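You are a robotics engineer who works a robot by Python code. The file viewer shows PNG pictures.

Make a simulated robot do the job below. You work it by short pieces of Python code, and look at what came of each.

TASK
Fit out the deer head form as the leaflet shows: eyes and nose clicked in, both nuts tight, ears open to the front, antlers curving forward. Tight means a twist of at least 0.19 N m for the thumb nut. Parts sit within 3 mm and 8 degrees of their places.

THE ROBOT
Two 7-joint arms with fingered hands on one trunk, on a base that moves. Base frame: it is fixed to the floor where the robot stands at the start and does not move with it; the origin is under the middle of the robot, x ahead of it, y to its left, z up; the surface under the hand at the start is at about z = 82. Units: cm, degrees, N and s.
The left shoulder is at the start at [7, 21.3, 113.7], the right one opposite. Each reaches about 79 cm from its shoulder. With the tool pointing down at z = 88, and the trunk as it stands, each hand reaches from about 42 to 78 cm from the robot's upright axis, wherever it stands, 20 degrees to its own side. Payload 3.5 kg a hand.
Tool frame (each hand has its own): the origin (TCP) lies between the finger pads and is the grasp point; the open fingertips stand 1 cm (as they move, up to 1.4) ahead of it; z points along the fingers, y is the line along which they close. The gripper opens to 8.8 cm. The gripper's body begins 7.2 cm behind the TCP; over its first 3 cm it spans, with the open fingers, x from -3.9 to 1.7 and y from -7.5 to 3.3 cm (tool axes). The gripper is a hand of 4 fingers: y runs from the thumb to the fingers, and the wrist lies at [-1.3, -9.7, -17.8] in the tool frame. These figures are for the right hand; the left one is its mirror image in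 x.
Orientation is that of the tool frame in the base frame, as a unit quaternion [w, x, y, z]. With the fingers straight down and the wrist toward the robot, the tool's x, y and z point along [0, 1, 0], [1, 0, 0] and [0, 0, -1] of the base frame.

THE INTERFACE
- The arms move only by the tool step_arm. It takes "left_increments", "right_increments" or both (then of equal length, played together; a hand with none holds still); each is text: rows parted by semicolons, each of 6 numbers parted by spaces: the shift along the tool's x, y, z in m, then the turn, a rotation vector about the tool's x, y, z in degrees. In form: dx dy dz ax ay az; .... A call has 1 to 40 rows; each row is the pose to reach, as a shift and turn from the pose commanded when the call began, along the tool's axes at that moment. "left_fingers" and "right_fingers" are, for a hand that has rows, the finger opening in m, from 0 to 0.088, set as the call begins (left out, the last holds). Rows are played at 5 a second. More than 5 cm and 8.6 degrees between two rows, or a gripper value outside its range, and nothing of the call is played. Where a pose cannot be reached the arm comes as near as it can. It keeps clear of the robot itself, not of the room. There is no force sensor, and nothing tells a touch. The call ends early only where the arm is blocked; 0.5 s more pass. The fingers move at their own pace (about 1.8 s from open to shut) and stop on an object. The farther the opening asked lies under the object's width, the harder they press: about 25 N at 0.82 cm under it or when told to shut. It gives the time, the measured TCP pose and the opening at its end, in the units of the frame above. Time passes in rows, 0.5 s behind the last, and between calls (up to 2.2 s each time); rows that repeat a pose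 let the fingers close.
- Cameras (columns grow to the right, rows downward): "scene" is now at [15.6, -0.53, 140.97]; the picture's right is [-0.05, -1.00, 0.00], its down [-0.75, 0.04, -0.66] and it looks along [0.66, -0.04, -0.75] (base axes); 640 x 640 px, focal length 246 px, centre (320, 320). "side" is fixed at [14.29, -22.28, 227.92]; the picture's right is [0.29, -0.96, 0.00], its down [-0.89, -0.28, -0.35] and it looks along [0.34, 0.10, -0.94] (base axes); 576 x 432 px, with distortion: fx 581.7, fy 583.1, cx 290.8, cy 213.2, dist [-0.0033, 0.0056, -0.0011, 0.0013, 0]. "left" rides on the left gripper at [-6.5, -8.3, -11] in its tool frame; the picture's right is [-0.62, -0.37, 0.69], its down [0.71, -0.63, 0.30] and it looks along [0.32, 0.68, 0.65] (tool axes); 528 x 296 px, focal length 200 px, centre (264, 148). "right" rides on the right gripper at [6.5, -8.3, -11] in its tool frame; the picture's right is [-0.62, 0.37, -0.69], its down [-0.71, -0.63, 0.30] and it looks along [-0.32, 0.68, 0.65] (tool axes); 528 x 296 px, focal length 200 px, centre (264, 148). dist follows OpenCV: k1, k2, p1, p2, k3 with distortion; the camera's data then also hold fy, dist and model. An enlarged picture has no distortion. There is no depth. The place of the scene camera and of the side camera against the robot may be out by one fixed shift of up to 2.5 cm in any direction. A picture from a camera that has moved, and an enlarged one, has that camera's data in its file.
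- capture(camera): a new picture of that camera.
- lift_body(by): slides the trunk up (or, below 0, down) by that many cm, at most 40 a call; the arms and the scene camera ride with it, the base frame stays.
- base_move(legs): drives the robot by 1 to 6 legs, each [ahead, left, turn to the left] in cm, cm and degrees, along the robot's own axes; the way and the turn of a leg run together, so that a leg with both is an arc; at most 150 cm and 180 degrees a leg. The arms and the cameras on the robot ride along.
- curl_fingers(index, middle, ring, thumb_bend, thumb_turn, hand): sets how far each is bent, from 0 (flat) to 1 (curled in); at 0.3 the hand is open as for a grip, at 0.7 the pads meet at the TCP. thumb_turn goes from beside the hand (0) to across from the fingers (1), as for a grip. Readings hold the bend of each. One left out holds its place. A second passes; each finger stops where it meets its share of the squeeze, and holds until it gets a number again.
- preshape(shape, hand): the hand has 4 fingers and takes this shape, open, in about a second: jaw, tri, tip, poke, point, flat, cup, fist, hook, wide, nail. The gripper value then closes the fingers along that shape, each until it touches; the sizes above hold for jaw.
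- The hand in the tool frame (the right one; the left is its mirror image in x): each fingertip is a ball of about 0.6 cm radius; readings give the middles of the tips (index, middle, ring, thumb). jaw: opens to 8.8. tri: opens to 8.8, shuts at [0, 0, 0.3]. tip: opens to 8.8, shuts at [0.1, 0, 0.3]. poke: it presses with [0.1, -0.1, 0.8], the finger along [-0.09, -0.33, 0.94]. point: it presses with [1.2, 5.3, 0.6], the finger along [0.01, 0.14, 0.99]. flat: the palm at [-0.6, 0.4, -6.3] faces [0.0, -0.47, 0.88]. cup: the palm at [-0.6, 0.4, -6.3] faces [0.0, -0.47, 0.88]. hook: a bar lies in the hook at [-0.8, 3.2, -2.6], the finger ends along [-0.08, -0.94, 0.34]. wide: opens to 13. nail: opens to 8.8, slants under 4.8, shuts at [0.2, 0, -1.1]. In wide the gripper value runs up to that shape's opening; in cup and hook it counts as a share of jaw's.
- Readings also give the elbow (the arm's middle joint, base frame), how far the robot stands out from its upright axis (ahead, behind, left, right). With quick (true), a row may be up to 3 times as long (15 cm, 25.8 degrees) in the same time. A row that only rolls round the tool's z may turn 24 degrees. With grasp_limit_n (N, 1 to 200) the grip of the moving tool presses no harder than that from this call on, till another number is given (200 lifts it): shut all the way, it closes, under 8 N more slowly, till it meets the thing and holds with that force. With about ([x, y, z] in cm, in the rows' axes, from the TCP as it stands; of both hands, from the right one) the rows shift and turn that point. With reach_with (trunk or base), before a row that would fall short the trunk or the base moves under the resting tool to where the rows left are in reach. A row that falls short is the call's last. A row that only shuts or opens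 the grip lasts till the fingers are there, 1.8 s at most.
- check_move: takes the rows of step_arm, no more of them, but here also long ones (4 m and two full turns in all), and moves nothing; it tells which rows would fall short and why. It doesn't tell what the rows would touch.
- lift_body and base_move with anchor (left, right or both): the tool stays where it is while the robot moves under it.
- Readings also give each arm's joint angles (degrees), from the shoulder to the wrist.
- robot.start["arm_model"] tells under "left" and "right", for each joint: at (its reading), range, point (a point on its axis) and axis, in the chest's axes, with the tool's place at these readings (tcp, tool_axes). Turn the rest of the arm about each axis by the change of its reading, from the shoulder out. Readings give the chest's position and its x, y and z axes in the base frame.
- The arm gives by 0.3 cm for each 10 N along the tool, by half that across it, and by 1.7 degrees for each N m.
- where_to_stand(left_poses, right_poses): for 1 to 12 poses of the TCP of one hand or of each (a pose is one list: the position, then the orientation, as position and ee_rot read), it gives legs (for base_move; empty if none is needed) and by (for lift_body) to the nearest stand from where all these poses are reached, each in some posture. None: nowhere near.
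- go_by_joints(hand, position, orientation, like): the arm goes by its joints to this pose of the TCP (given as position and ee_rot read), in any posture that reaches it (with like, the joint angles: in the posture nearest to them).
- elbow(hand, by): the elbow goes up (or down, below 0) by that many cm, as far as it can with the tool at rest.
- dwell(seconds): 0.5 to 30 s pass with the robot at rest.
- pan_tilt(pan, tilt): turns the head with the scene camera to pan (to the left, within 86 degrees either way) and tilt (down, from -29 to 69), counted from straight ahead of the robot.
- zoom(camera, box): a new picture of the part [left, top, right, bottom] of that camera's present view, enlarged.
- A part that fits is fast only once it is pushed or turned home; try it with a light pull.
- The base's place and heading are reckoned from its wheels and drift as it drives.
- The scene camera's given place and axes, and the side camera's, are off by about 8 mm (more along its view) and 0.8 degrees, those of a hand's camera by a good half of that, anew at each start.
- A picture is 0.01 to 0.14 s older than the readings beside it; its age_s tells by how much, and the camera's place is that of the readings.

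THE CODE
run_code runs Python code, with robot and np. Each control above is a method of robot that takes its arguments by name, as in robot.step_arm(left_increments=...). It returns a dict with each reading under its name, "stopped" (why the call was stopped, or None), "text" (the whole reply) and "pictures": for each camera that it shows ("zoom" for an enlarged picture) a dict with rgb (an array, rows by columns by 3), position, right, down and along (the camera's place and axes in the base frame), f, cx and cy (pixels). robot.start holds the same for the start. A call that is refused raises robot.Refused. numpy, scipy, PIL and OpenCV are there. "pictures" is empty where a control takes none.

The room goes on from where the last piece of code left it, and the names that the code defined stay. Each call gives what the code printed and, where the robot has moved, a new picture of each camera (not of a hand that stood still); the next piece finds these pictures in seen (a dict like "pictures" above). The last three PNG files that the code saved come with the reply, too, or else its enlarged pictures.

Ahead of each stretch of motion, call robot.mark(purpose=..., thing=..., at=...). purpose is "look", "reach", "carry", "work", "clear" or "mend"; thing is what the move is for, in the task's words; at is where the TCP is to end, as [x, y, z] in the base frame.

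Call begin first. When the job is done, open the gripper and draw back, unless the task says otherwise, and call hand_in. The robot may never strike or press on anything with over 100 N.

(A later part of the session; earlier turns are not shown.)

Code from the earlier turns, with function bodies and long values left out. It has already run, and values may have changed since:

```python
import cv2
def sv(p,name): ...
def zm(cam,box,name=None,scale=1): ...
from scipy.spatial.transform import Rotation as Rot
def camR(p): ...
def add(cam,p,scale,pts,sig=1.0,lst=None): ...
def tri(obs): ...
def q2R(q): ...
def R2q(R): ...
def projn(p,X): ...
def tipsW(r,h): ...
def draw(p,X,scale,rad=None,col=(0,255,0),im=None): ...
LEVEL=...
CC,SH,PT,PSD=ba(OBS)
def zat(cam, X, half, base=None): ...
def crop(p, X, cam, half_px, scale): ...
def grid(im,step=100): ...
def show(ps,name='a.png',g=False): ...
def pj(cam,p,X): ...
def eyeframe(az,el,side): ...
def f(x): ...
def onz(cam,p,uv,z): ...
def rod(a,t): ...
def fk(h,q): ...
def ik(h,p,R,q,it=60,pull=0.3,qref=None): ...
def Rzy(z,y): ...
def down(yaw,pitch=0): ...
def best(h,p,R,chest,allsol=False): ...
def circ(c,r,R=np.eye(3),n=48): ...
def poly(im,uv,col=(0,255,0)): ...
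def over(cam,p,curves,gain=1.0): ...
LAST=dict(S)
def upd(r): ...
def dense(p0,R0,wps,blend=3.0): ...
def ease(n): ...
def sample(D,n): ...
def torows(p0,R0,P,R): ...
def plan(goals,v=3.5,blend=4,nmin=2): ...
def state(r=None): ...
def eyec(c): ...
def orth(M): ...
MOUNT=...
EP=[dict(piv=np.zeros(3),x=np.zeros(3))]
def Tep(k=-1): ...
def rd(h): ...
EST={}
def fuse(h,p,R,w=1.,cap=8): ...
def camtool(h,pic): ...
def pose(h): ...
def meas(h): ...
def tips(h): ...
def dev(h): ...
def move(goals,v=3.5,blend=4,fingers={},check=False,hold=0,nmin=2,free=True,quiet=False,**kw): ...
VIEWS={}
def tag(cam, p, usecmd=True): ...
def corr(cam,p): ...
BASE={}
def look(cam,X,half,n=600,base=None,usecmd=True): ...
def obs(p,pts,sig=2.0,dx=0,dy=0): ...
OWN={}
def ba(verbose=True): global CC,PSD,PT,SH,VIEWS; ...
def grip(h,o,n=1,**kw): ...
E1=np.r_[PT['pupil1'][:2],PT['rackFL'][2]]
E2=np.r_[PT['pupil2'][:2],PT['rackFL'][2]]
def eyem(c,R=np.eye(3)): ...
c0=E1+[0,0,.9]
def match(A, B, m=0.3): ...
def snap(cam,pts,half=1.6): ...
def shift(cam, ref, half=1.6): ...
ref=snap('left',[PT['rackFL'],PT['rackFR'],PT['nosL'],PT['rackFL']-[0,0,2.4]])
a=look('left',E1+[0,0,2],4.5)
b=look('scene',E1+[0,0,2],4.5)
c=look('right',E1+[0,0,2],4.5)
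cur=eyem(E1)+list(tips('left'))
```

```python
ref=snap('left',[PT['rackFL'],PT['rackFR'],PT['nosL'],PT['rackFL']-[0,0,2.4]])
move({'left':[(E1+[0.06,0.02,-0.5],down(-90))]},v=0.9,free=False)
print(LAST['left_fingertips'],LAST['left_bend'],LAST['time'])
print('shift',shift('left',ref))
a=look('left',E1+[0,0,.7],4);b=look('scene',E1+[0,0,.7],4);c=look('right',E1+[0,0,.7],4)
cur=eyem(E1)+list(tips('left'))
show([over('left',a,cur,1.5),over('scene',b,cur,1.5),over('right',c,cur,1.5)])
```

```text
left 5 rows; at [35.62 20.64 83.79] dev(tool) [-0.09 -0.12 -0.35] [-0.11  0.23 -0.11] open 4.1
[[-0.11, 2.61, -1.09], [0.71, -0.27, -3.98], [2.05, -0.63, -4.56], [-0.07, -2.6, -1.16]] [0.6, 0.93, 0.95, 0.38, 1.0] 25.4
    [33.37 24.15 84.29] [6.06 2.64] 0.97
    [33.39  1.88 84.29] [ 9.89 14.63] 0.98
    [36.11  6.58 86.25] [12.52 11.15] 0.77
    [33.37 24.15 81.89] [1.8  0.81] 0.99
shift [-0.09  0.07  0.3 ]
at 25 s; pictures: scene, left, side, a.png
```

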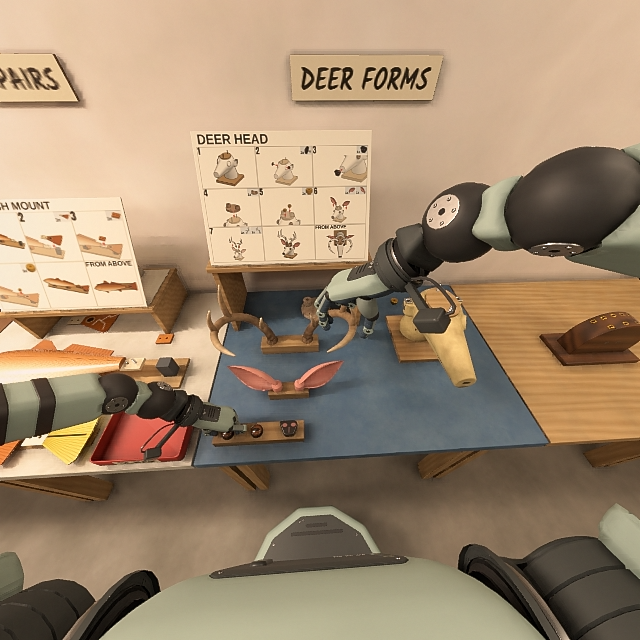

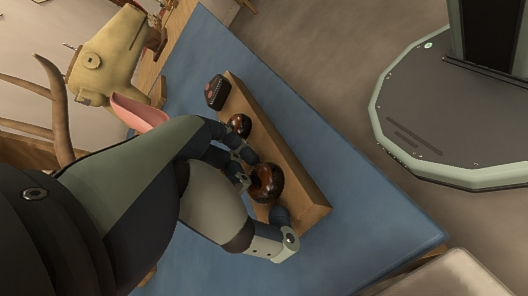

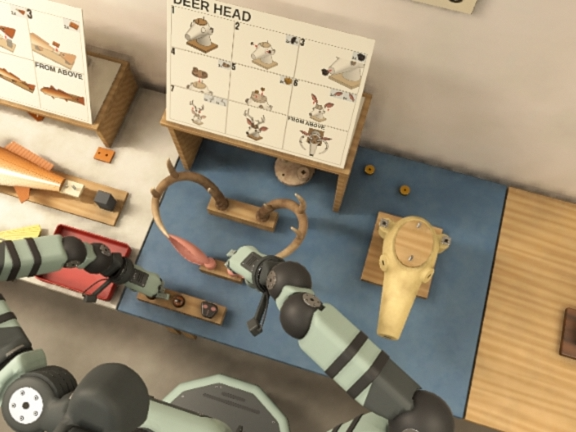

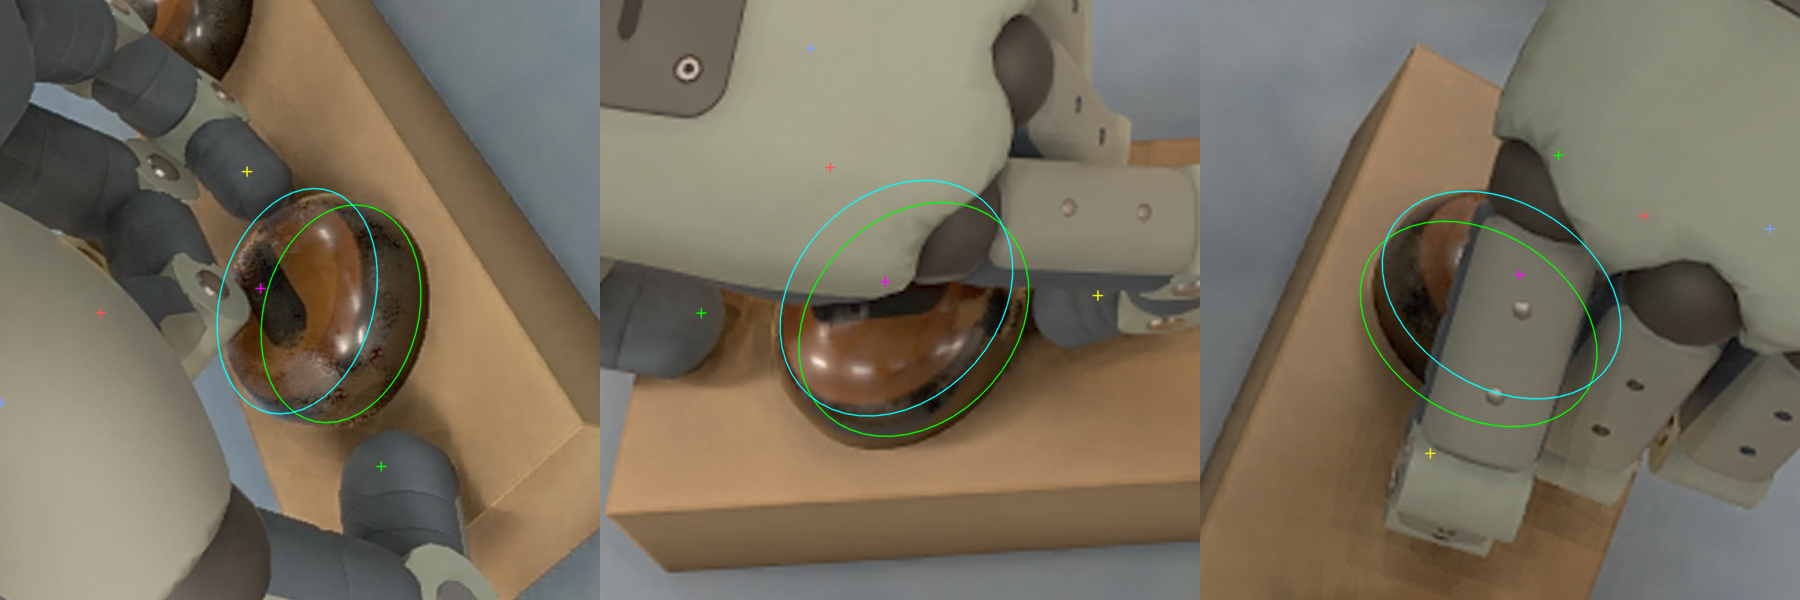

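```python
move({'left':[(E1+[0.06,0.02,-0.36],down(-90))]},nmin=1,hold=5,free=False,fingers={'left':0},grasp_limit_n=5)
print(LAST['left_fingertips'],LAST['left_bend'],LAST['time'])
a=look('left',E1+[0,0,.7],4);b=look('scene',E1+[0,0,.7],4)
cur=eyem(E1)+list(tips('left'))
show([over('left',a,cur,1.5),over('scene',b,cur,1.5)])
```

```text
left 1 rows; at [35.62 20.64 83.93] dev(tool) [ 0.03  0.11 -0.2 ] [-0.23 -0.11 -0.11] open 2.78
[[-0.26, 1.88, -1.06], [0.72, -0.31, -4.42], [2.1, -0.55, -5.01], [-0.09, -1.97, -1.22]] [0.7, 0.96, 0.98, 0.5, 1.0] 27.1
at 27 s; pictures: scene, left, side, a.png
```

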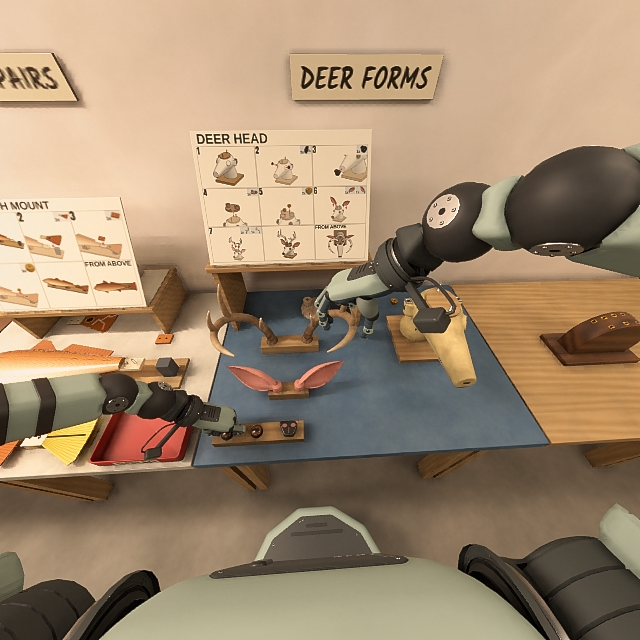

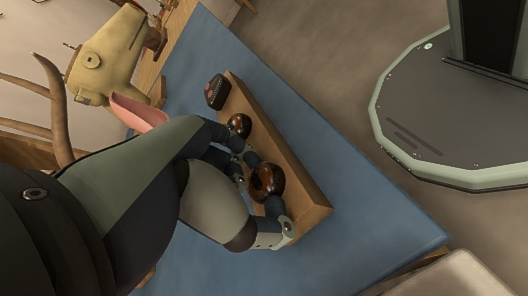

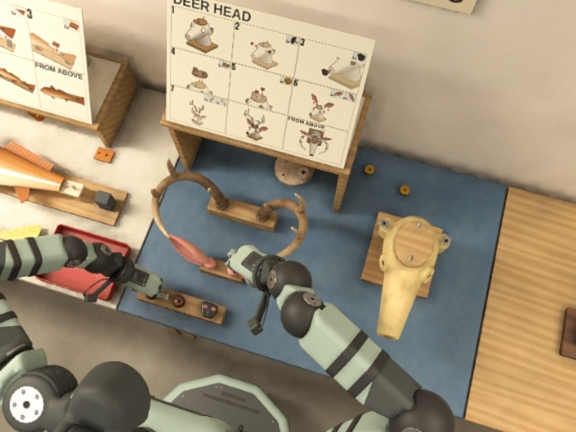

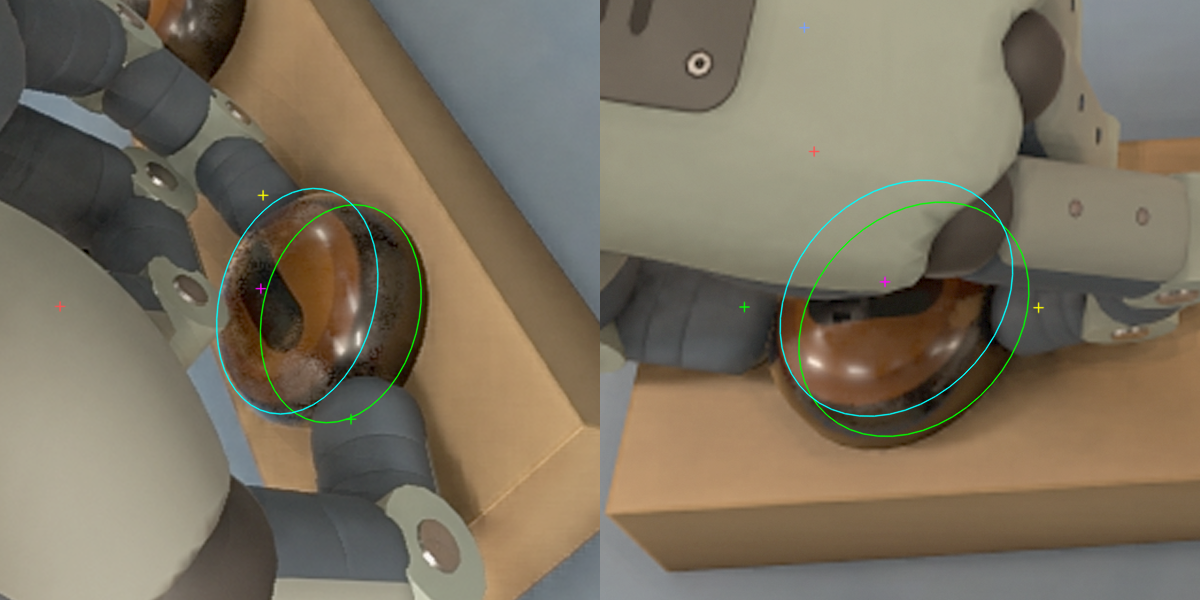

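```python
robot.mark(purpose='carry',thing='eye',at=[55,-30.4,100.1])
move({'left':[(E1+[0.06,0.02,0.5],down(-90))]},v=0.4,free=False)
print(LAST['left_fingertips'],LAST['left_bend'],LAST['time'])
c0=E1+[0,0,.72]
a=look('left',c0+[0,0,.7],4);b=look('scene',c0+[0,0,.7],4)
cur=eyem(c0)+list(tips('left'))
show([over('left',a,cur,1.5),over('scene',b,cur,1.5)])
```

```text
left 3 rows; at [35.62 20.64 84.79] dev(tool) [-0.09 -0.07 -0.13] [-0.23 -0.11 -0.11] open 2.72
[[-0.26, 1.88, -1.06], [0.73, -0.23, -4.85], [2.16, -0.49, -5.32], [-0.09, -1.97, -1.22]] [0.7, 1.0, 1.0, 0.5, 1.0] 28.0
at 28 s; pictures: scene, left, side, a.png
```

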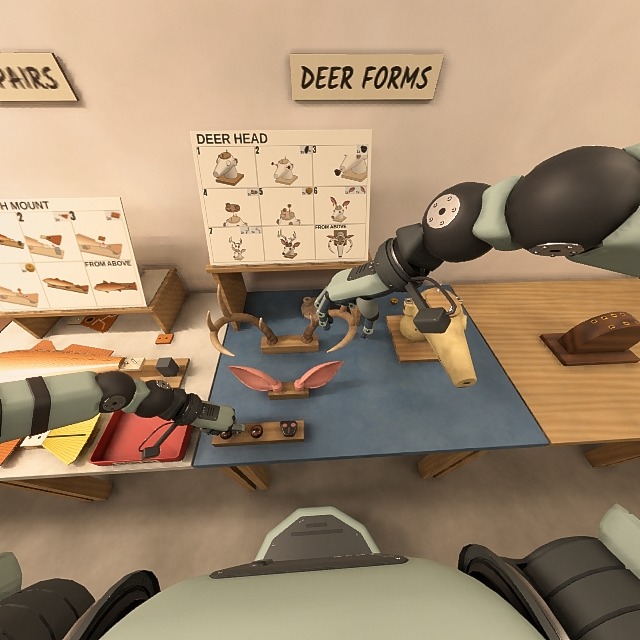

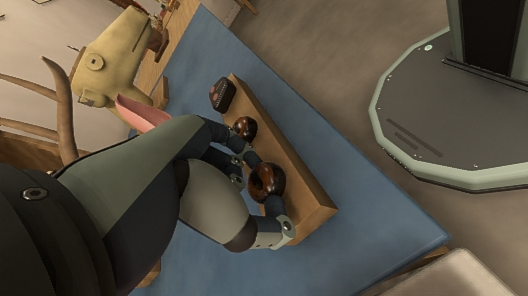

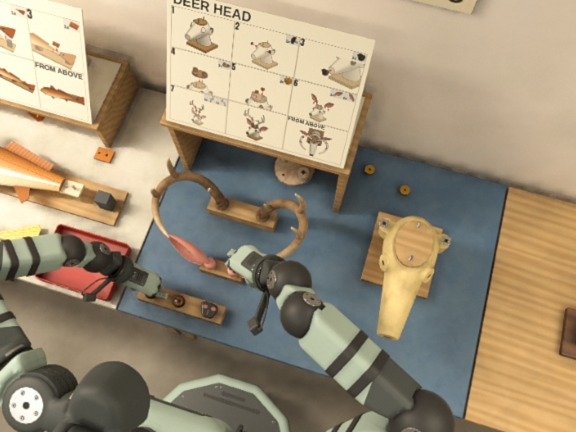

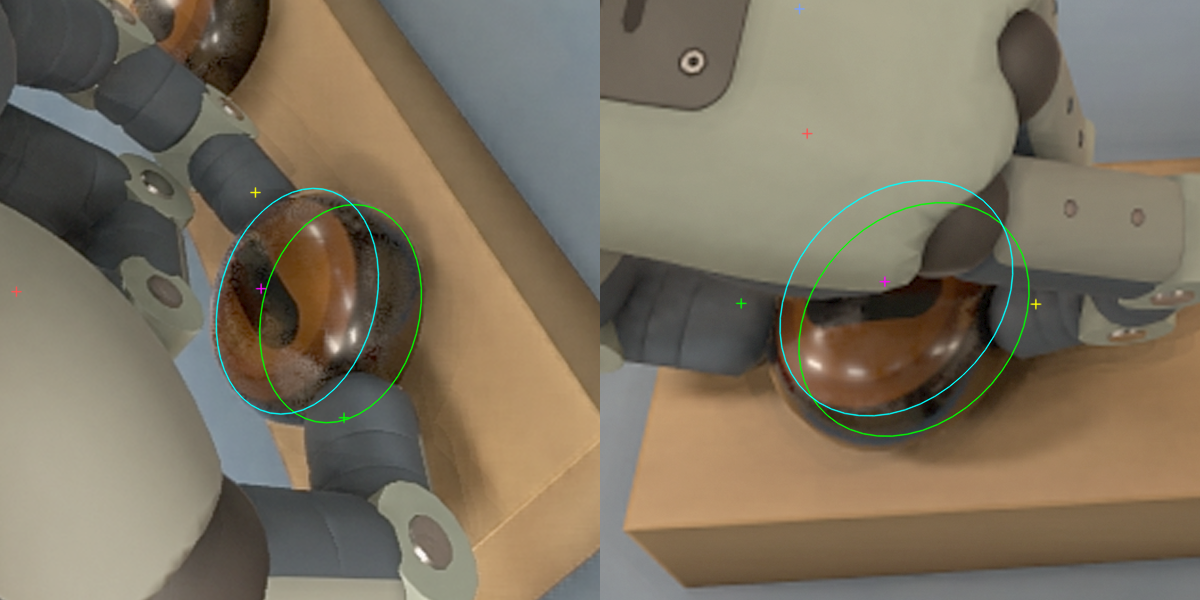

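```python
move({'left':[(E1+[0.06,0.02,3.0],down(-90))]},v=0.8)
print(LAST['left_fingertips'],LAST['left_bend'],LAST['time'])
c0=pose('left')[0]+[-0.06,-0.02,.25]
a=look('left',c0+[0,0,.3],4);b=look('scene',c0+[0,0,.3],4);c=look('right',c0+[0,0,.3],4)
cur=eyem(c0)+[np.array([c0,c0-[0,0,1.4]])]
show([over('left',a,cur,1.5),over('scene',b,cur,1.5),over('right',c,cur,1.5)])
```

```text
left 5 rows; at [35.62 20.64 87.29] dev(tool) [-0.11 -0.03  0.03] [-0.23 -0.11 -0.11] open 2.72
[[-0.26, 1.88, -1.06], [0.73, -0.23, -4.85], [2.16, -0.49, -5.32], [-0.09, -1.97, -1.22]] [0.7, 1.0, 1.0, 0.5, 1.0] 29.4
Traceback (most recent call last):
  File "code31", line 7, in <module>
    show([over('left',a,cur,1.5),over('scene',b,cur,1.5),over('right',c,cur,1.5)])
    ~~~~^^^^^^^^^^^^^^^^^^^^^^^^^^^^^^^^^^^^^^^^^^^^^^^^^^^^^^^^^^^^^^^^^^^^^^^^^^
  File "code10", line 36, in show
    Image.fromarray(np.hstack(ims)).save(name)
                    ~~~~~~~~~^^^^^
ValueError: all the input array dimensions except for the concatenation axis must match exactly, but along dimension 0, the array at index 0 has size 599 and the array at index 1 has size 600
at 29 s; pictures: scene, left, side, 159_zoom.png, 161_zoom.png, 163_zoom.png
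```

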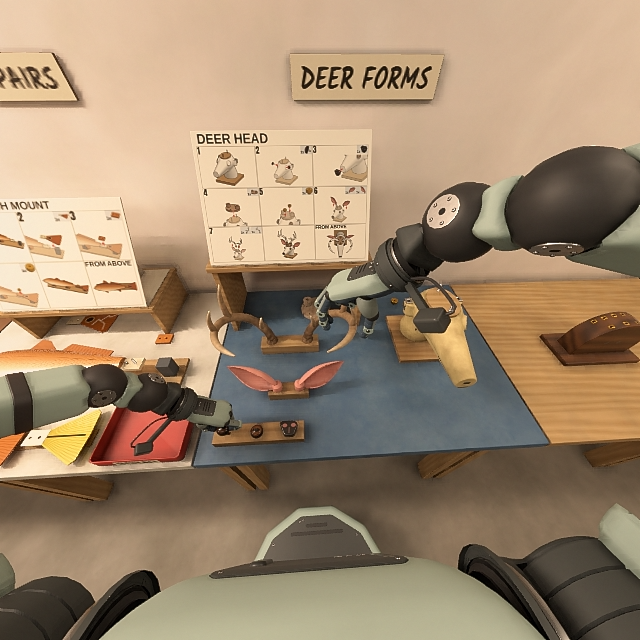

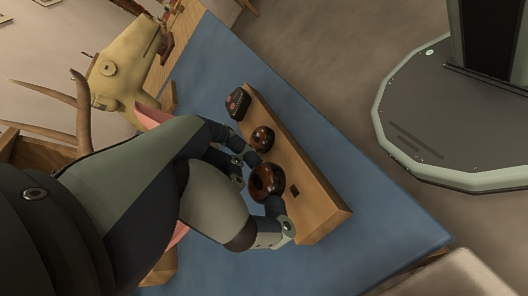

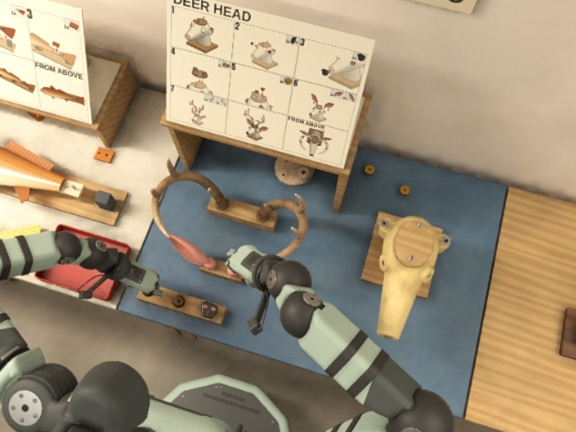

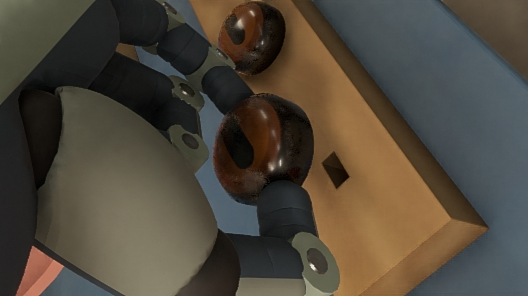

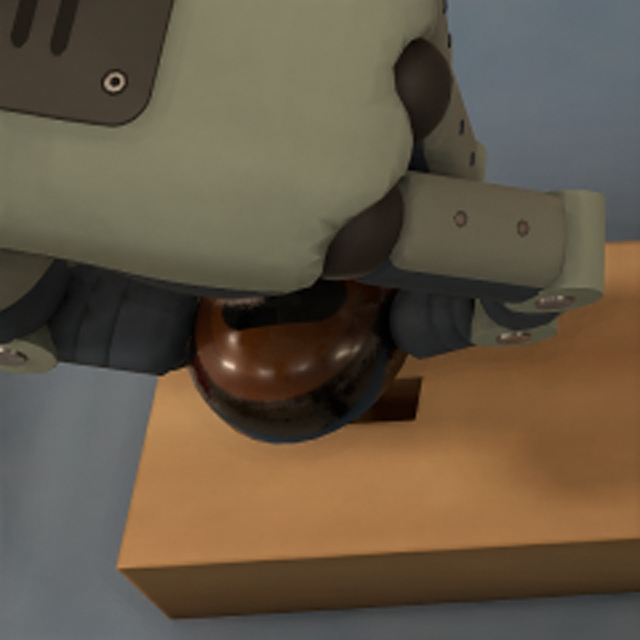

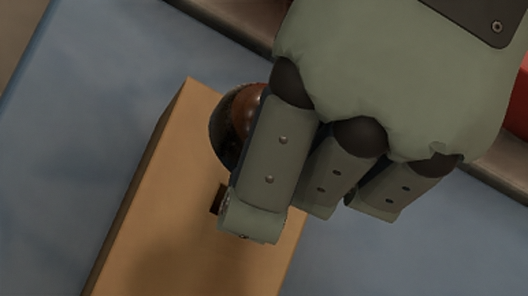

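```python
def crop(p,X,cam,half_px,scale):
    uv,d=projn(corr(cam,p),X);u,v=uv[0]
    M=np.array([[scale,0,-(u-half_px)*scale+ (scale-1)/2],[0,scale,-(v-half_px)*scale+(scale-1)/2]])
    n=int(round(2*half_px*scale))
    q=dict(p);q['rgb']=cv2.warpAffine(p['rgb'],M,(n,n),flags=cv2.INTER_CUBIC)
    q['f']=p['f']*scale;q['cx']=(p['cx']-(u-half_px))*scale;q['cy']=(p['cy']-(v-half_px))*scale
    return q
def tool(h,v): p,R=pose(h);return p+R@np.array(v,float)
HELD_L0=look('left',tool('left',[0,0,-.8]),3,500)
robot.mark(purpose='reach',thing='second eye',at=[35.6,13.5,84])
upd(robot.preshape(shape='nail',hand='right'))
G={'left':[(E1+[0.06,1,10],down(-90)),([36,29,104],down(-90))],'right':[([36.5,6,108],down(85)),(E2+[0.1,0,12],down(90)),(E2+[0.1,0,2.8],down(90))]}
move(G,fingers={'right':3.9},v=3)
print(LAST['right_fingertips'],LAST['left_opening'])
a=look('right',E2+[0,0,1.5],4.5);b=look('scene',E2+[0,0,1.5],4.5);c=look('left',tool('left',[0,0,-.8]),3,600)
cur=eyem(E2)+list(tips('right'))
show([over('right',a,cur,1.5),over('scene',b,cur,1.5),over('left',c,[],1.5)])
```

```text
left 16 rows; at [ 36.  29. 104.] dev(tool) [-0.05 -0.12  0.1 ] [-0.34 -0.11 -0.11] open 2.61
right 16 rows; at [35.66 13.54 87.09] dev(tool) [0.1  0.17 0.12] [ 0.23 -0.    0.11] open 3.95
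[[0.15, 2.5, -1.09], [-0.81, -0.27, -4.07], [-2.1, -0.57, -4.68], [0.08, -2.56, -1.21]] 2.61
at 34 s; pictures: scene, right, left, side, a.png
```

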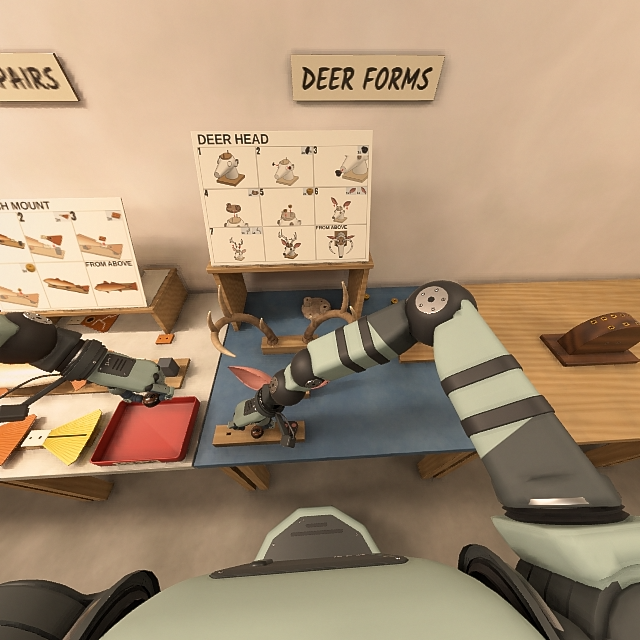

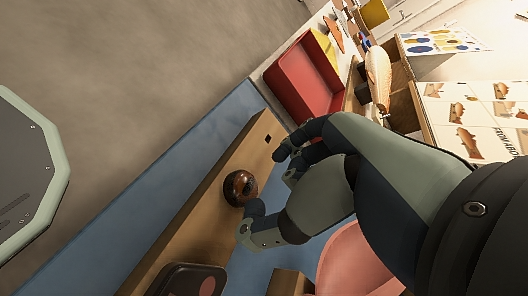

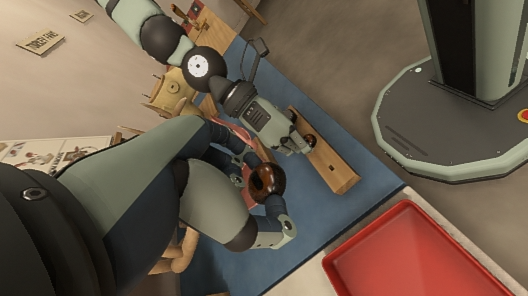

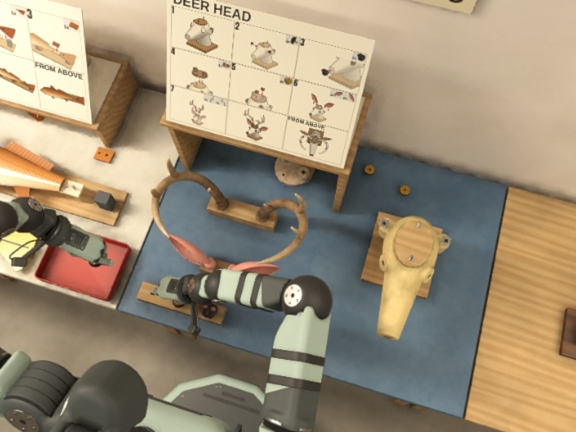

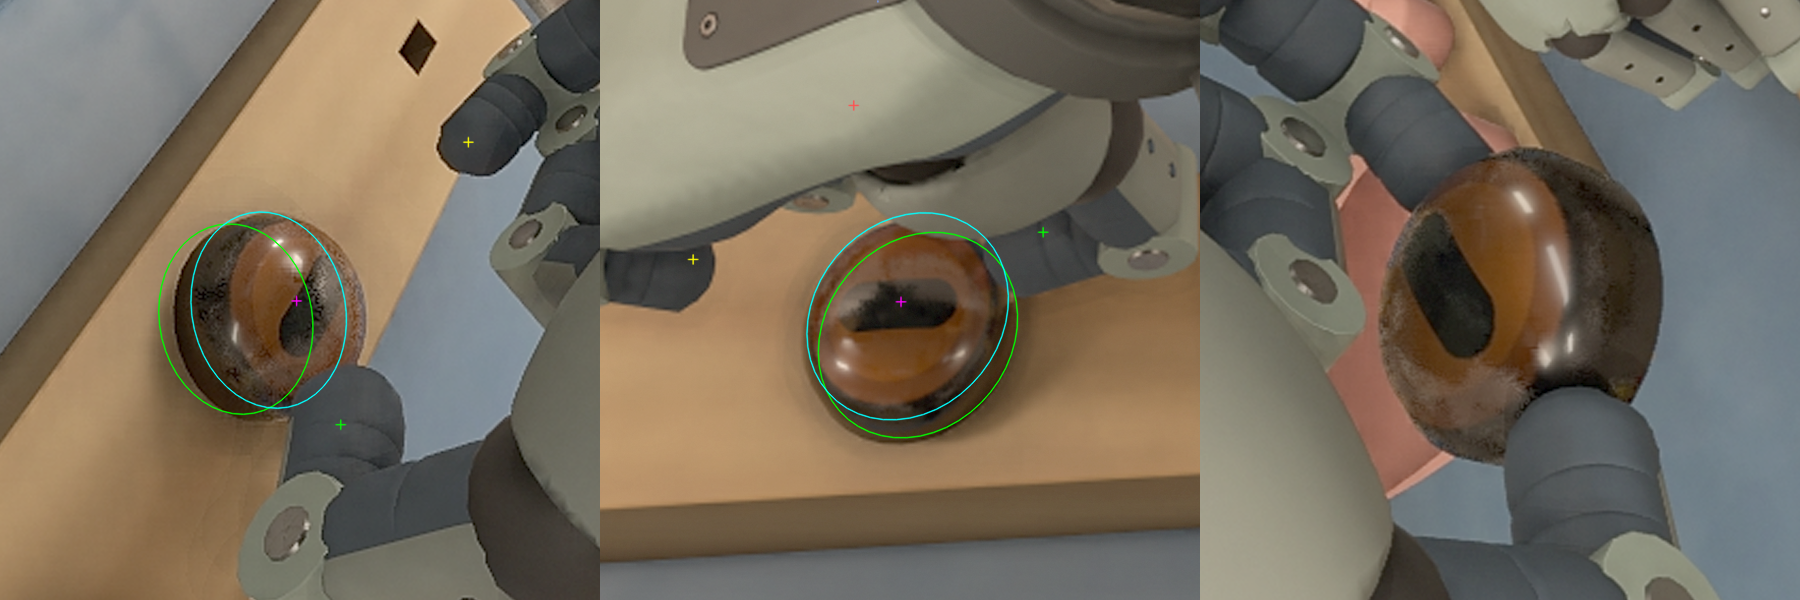

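```python
h1=look('left',tool('left',[0,0,-.8]),3,500)
print('creep',match(HELD_L0,h1,0.36))
a2=look('right',[35.6,21,84.3],5,600);a3=look('right',[35.6,5.8,85.5],3.2,600);b2=look('scene',[35.6,21.5,84.3],4,600)
c2=look('left',[35.6,21,84.3],5,600);s2=look('side',[35.6,21.5,84.3],4,600)
pts=[E1,PT['rackFL'],PT['rackBL'],PT['nosL'],PT['nosR']]
show([over('right',a2,pts,1.5),over('right',a3,pts,1.5),over('scene',b2,pts,1.5)])
show([over('left',c2,pts,1.5),over('side',s2,pts,1.5),cv2.resize(cv2.addWeighted(HELD_L0['rgb'],.5,h1['rgb'],.5,30),(600,600))],'b.png')
```

```text
creep (array([2.92, 0.85]), 0.8965538740158081)
at 34 s; pictures: a.png, b.png
```

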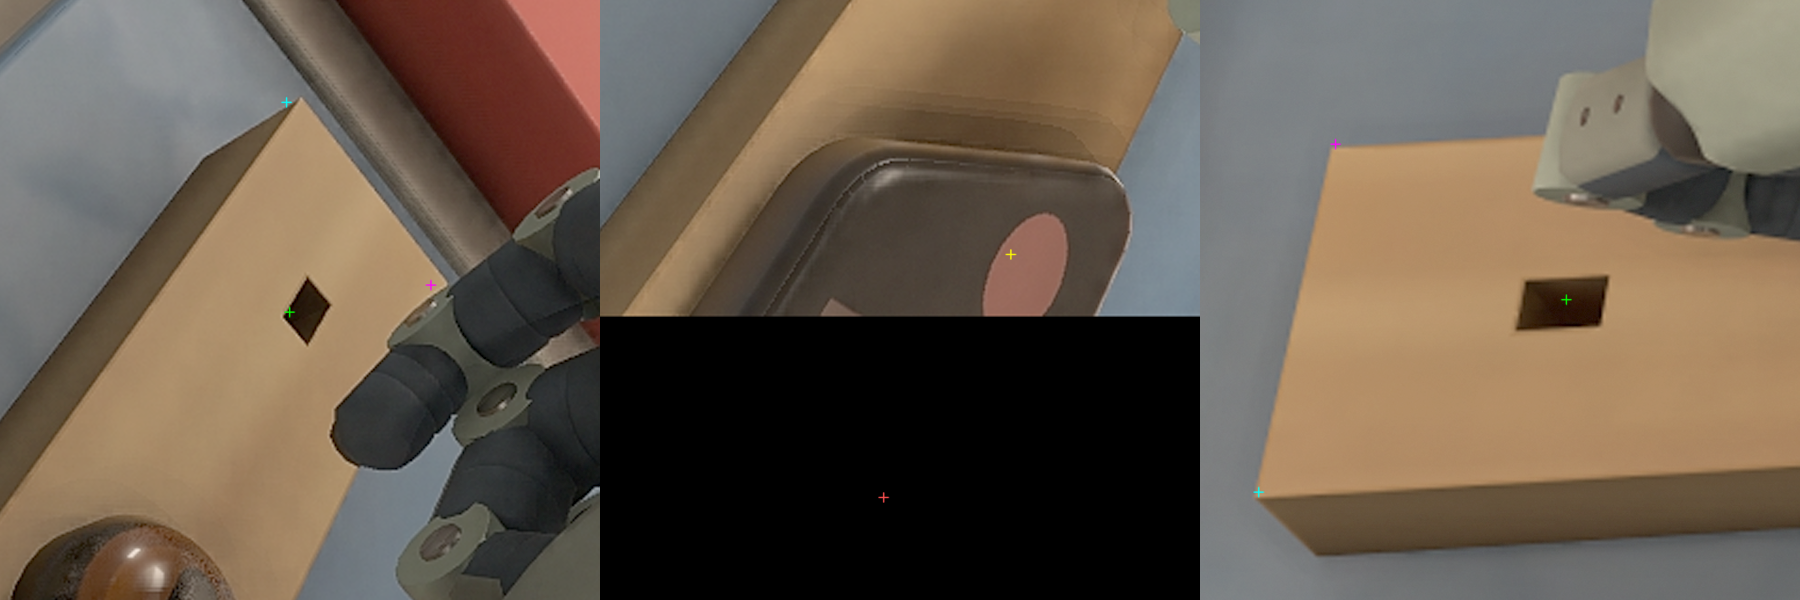

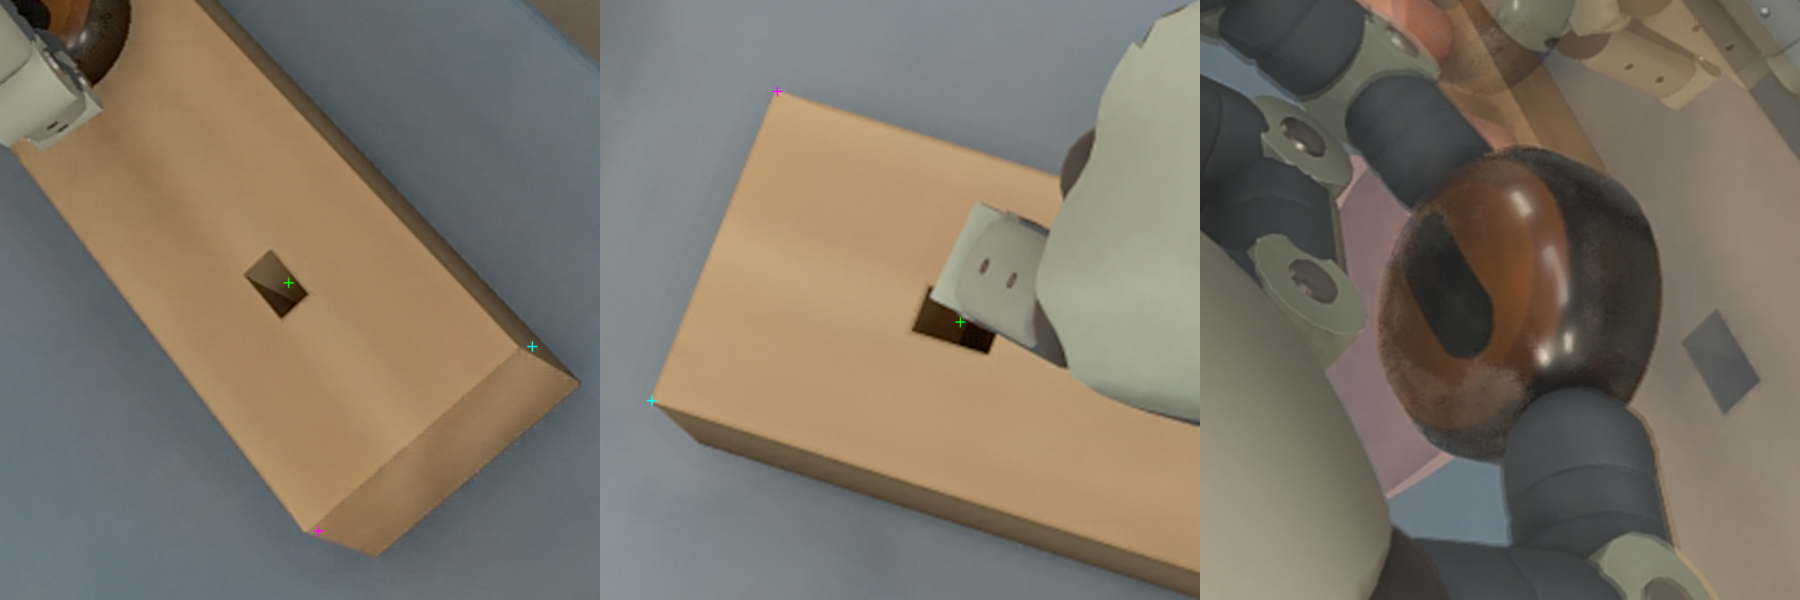

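```python
def basepic(cam):
    key=(cam,LAST['time'])
    if key not in BASE: BASE[key]=robot.capture(camera=cam)['pictures'][cam]
    return BASE[key]
def actualB(h,usecmd=True):
    p1,R1=rd(h);p2,R2=camtool(h,basepic(h));p0,R0=EST[h]
    w=np.array([1.2 if usecmd else 0,1,1]);w=w/w.sum()
    return w[0]*p0+w[1]*p1+w[2]*p2,orth(R1+R2+(0.3*R0 if usecmd else 0))
def actual(h,usecmd=True):
    R,t=Tep();p,Q=actualB(h,usecmd);return R@p+t,R@Q
def tag(cam,p,usecmd=True):
    q=dict(p);q['ep']=len(EP)-1;q['cam']=cam;q['vid']=(cam,LAST['time']) if cam!='side' else ('side',0)
    if cam in MOUNT:
        pp,R=actualB(cam,usecmd);q['position']=pp+R@MOUNT[cam][0];q['right'],q['down'],q['along']=(R@MOUNT[cam][1]).T
    if cam=='side': q['ep']=0
    return q
def tool(h,v,usecmd=True): p,R=actual(h,usecmd);return p+np.array(v,float)@R.T
def tips(h,usecmd=True): return tool(h,LAST[h+'_fingertips'],usecmd)
for p in(a,a2,a3,c2): p.update(tag(p['cam'],p))
obs(a2,dict(hole1=(307,311),rackFL=(301,98),rackBL=(447,284)));obs(a3,dict(nosL=(425,272)),5);obs(a,dict(pupil2=(312,304)),4)
obs(b2,dict(hole1=(362,302),rackFL=(58,497),rackBL=(132,149)));obs(c2,dict(hole1=(276,284),rackFL=(520,345),rackBL=(303,530)));obs(s2,dict(rackFL=(52,400),rackBL=(177,91)))
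LEVEL[0].append('hole1')
pp,RR=actualB('right');tp=np.array(LAST['right_fingertips'])
OWN['R2i']=(pp+RR@tp[0],0.08,0);OWN['R2t']=(pp+RR@tp[3],0.08,0)
obs(a,dict(R2i=(474,138),R2t=(351,414)),5);obs(b,dict(R2i=(78,278)),5)
ba()
for n in('hole1','pupil1','pupil2','rackFL','rackFR','nosL','eyeL','eyeR','nose','studF_top','baseFL'): print(n,PT[n],PSD[n])
print(VIEWS[('right',LAST['time'])],actual('right')[0],pose('right')[0])
```

```text
rms 0.5 stand [0. 0. 0.] [0. 0. 0.]
[[ 0.17  0.32 -1.29  0.55  0.2   0.    0.43  0.44  0.64  0.11  0.15  0.1 ]
 [ 0.01 -0.42  0.87  0.04 -0.08  0.12  0.45  0.45  0.64  0.14  0.15  0.1 ]
 [ 0.03  0.06 -0.18  0.31 -0.38 -0.42  0.06  0.08  0.1   0.16  0.11  0.13]
 [-0.08  0.02 -0.37 -0.19 -0.06 -0.07  0.07  0.08  0.08  0.15  0.12  0.13]] [-0.2  -0.07 -0.19]
  out baseFL ('left', 8.4) [-2.54 -0.02]
hole1 [35.6  20.6  84.41] [0.05 0.06 0.08]
pupil1 [35.58 20.6  85.79] [0.06 0.05 0.09]
pupil2 [35.58 13.52 85.79] [0.06 0.06 0.1 ]
rackFL [33.38 24.08 84.41] [0.05 0.06 0.07]
rackFR [33.39  1.88 84.4 ] [0.06 0.05 0.07]
nosL [36.13  6.56 86.3 ] [0.05 0.05 0.07]
eyeL [ 55.31 -31.34  99.68] [0.12 0.1  0.1 ]
eyeR [ 55.33 -41.98  99.68] [0.15 0.13 0.11]
nose [ 40.12 -36.73  95.72] [0.11 0.1  0.11]
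studF_top [ 56.75 -36.64 105.3 ] [0.12 0.1  0.09]
baseFL [ 54.87 -28.25  83.17] [0.12 0.11 0.14]
[-0.04  0.02  0.01 -0.04 -0.06 -0.01] [35.59 13.69 86.98] [35.64 13.57 87.06]
at 34 s; pictures: none, as the robot has not moved
```

```python
E1=np.r_[PT['hole1'][:2],84.41];E2=np.r_[35.59,13.52,84.41]
ref=snap('right',[PT['rackFL'],PT['hole1'],PT['rackFL']-[0,0,2.4]])
tgt=np.array([35.71,13.47,84.02])
move({'right':[(tgt,down(90))]},v=0.9,free=False)
print(actual('right',False)[0])
move({'right':[(tgt,down(90))]},nmin=1,hold=5,free=False,fingers={'right':0},grasp_limit_n=5)
print(LAST['right_fingertips'],LAST['right_bend'],LAST['time'],actual('right',False)[0])
a=look('right',E2+[0,0,.7],4);b=look('scene',E2+[0,0,.7],4);c=look('left',E2+[0,0,.7],4)
cur=eyem(E2)+list(tips('right'))
show([over('right',a,cur,1.5),over('scene',b,cur,1.5),over('left',c,cur,1.5)])
```

```text
right 5 rows; at [35.71 13.47 84.02] dev(tool) [ 0.03  0.12 -0.15] [ 0.11 -0.    0.11] open 3.94
[35.62 13.6  84.11]
right 1 rows; at [35.71 13.47 84.02] dev(tool) [ 0.04  0.09 -0.12] [ 0.23 -0.    0.11] open 2.63
[[0.21, 1.86, -1.09], [-0.84, -0.18, -4.81], [-2.06, -0.44, -5.37], [0.09, -2.11, -1.07]] [0.7, 0.99, 1.0, 0.5, 1.0] 37.6 [35.61 13.57 84.08]
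at 38 s; pictures: scene, right, side, a.png
```

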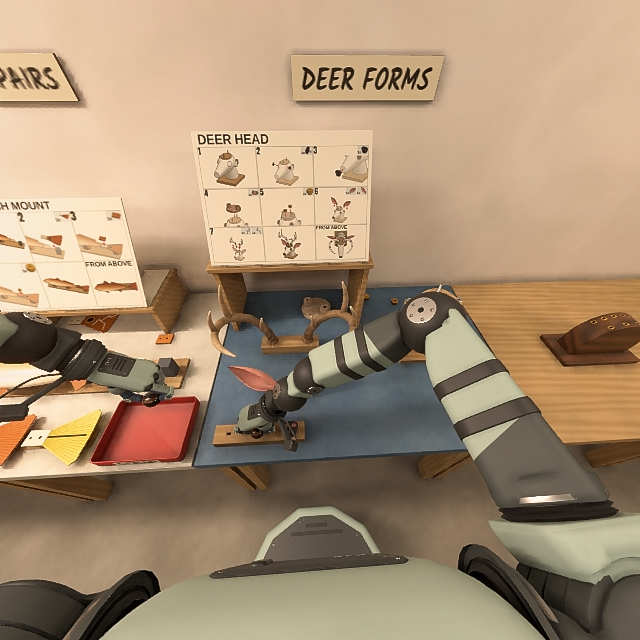

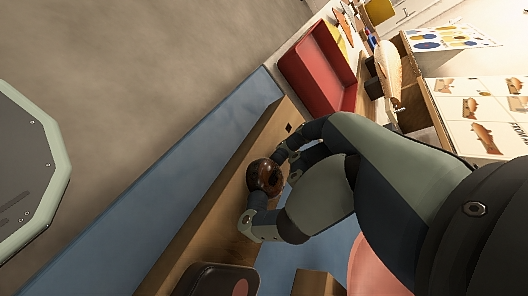

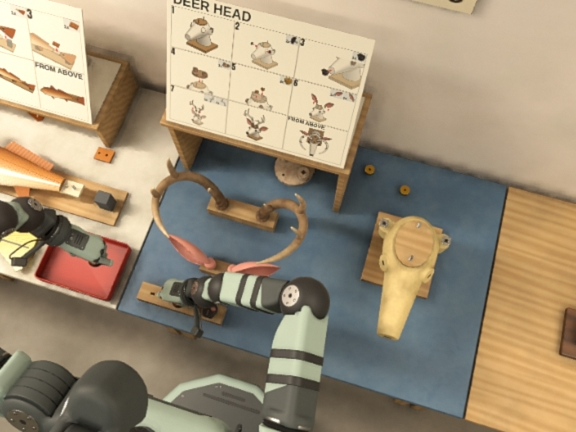

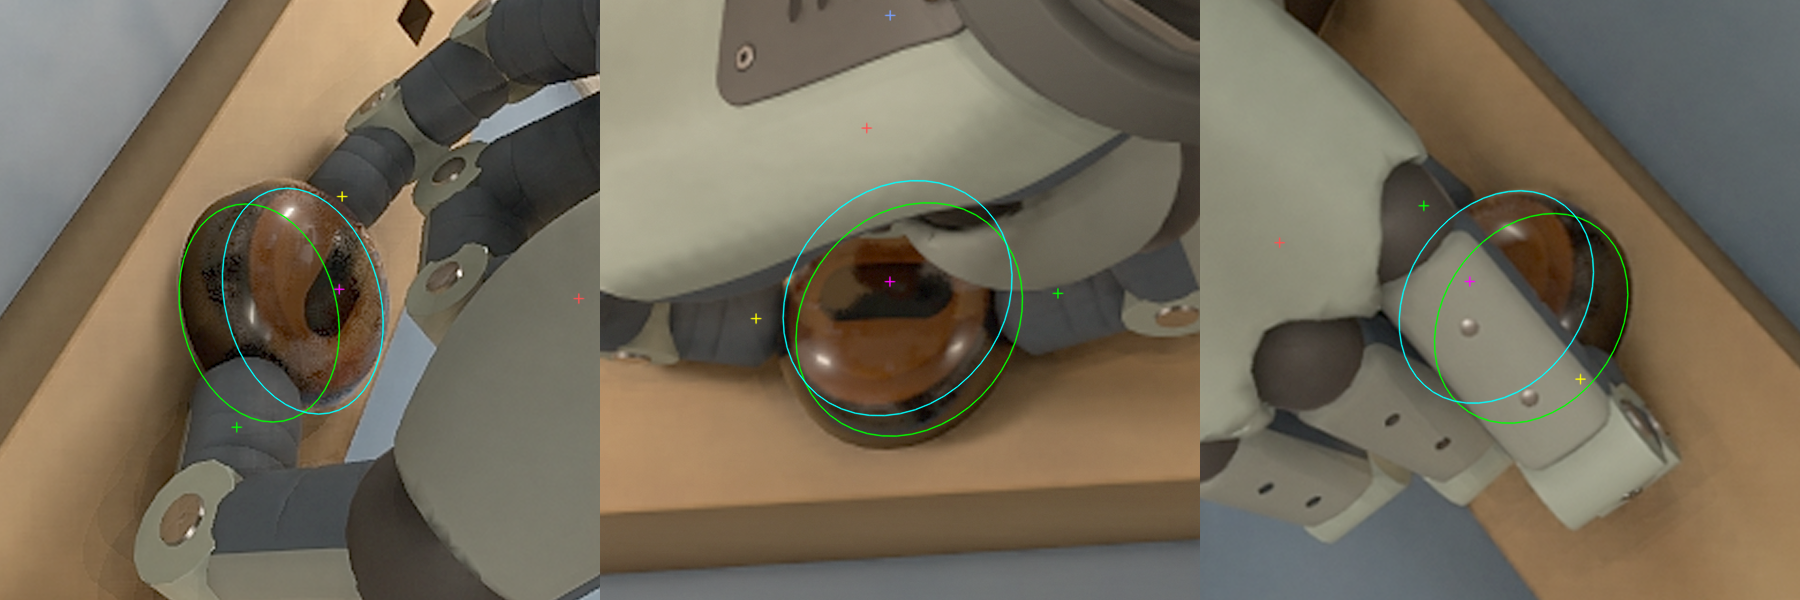

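```python
robot.mark(purpose='carry',thing='eyes',at=[54.8,-43,100])
hr0=look('right',tool('right',[0,0,-.8]),3,500)
move({'right':[(tgt+[0,0,2.6],down(90))]},v=0.6,free=False)
HELD_R0=look('right',tool('right',[0,0,-.8]),3,500)
s,mx=match(hr0,HELD_R0,0.36);print(s,mx,LAST['right_opening'])
if np.abs(s).max()<12 and LAST['right_opening']>2.4:
    move({'right':[([35.7,12,96],down(90)),([36,8,104],down(88))]},v=3)
h2=look('right',tool('right',[0,0,-.8]),3,500)
show([over('right',p,[],1.6) for p in(hr0,HELD_R0,h2)])
state()
```

```text
right 6 rows; at [35.71 13.47 86.62] dev(tool) [-0.1   0.05 -0.06] [ 0.23 -0.11  0.11] open 2.61
[-0.85 -0.16] 0.9498730897903442 2.61
right 8 rows; at [ 36.   8. 104.] dev(tool) [-0.1   0.08 -0.05] [0.   0.   0.06] open 2.61
left [ 35.99  29.02 103.99] z [-0.0, -0.001, -1.0] y [0.0, -1.0, 0.001] open 2.67 q [146.3, 76.7, 42.2, 116.4, 64.8, -41.8, -132.3] elb [13.31, 49.34, 126.79]
right [ 36.02   8.01 104.01] z [0.0, 0.0, -1.0] y [0.035, 0.999, 0.0] open 2.61 q [123.3, 16.0, 65.7, 116.8, 25.9, -10.9, -67.7] elb [31.89, -26.9, 135.71]
t 41.2 stopped None base [0.16, 0.01, -0.2] chest [0.31, 0.11, 120.65]
at 41 s; pictures: scene, right, side, a.png
```

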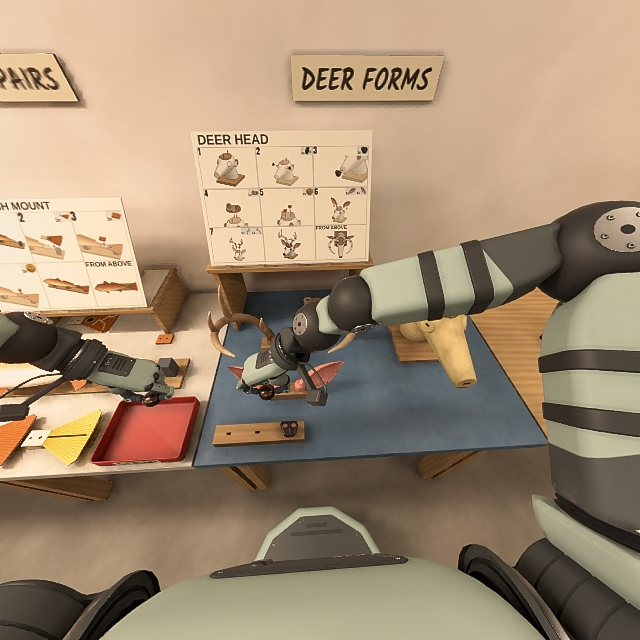

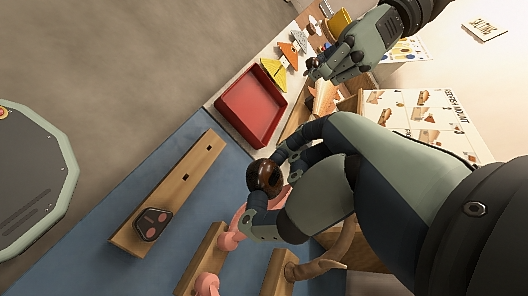

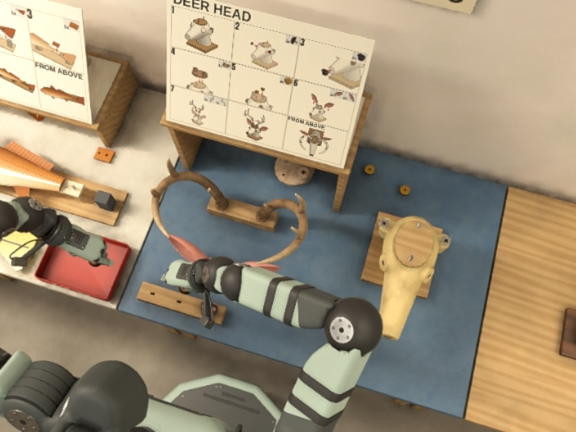

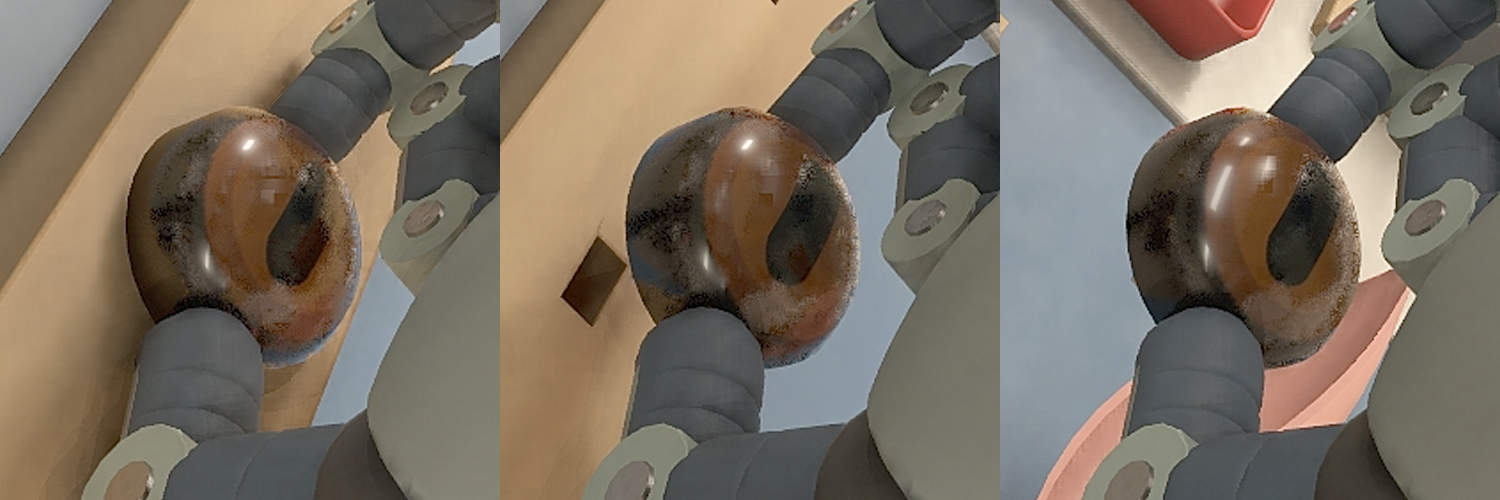

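```python
def eyemodel(h,c,tilt=(0,0,0),L=1.3,w=(0.9,0.42),usecmd=True):
    p,R=actual(h,usecmd);Re=R@Rot.from_rotvec(np.radians(tilt)).as_matrix();c=p+R@np.array(c,float)
    rect=lambda z:c+np.array([[-w[1]/2,-w[0]/2,z],[w[1]/2,-w[0]/2,z],[w[1]/2,w[0]/2,z],[-w[1]/2,w[0]/2,z],[-w[1]/2,-w[0]/2,z]])@Re.T
    return [circ(c,1.5,Re),rect(L),c-Re[:,2]*1.4,np.array([c,c+Re[:,2]*L])]
a=look('right',tool('left',[0,0,-.2]),2.6,600);b=look('left',tool('right',[0,0,-.2]),2.6,600);c=look('scene',tool('left',[0,0,-.2]),2.6,600)
ml=eyemodel('left',[-.08,0,-.28]);mr=eyemodel('right',[.08,0,-.28])
show([over('right',a,ml,1.7),over('left',b,mr,1.7),over('scene',c,ml,1.7)])
d=look('left',tool('left',[0,0,-.8]),2.4,600);e=look('right',tool('right',[0,0,-.8]),2.4,600);f_=look('scene',tool('right',[0,0,-.2]),2.6,600)
show([over('left',d,ml,1.7),over('right',e,mr,1.7),over('scene',f_,mr,1.7)],'b.png')
```

```text
at 41 s; pictures: a.png, b.png
```

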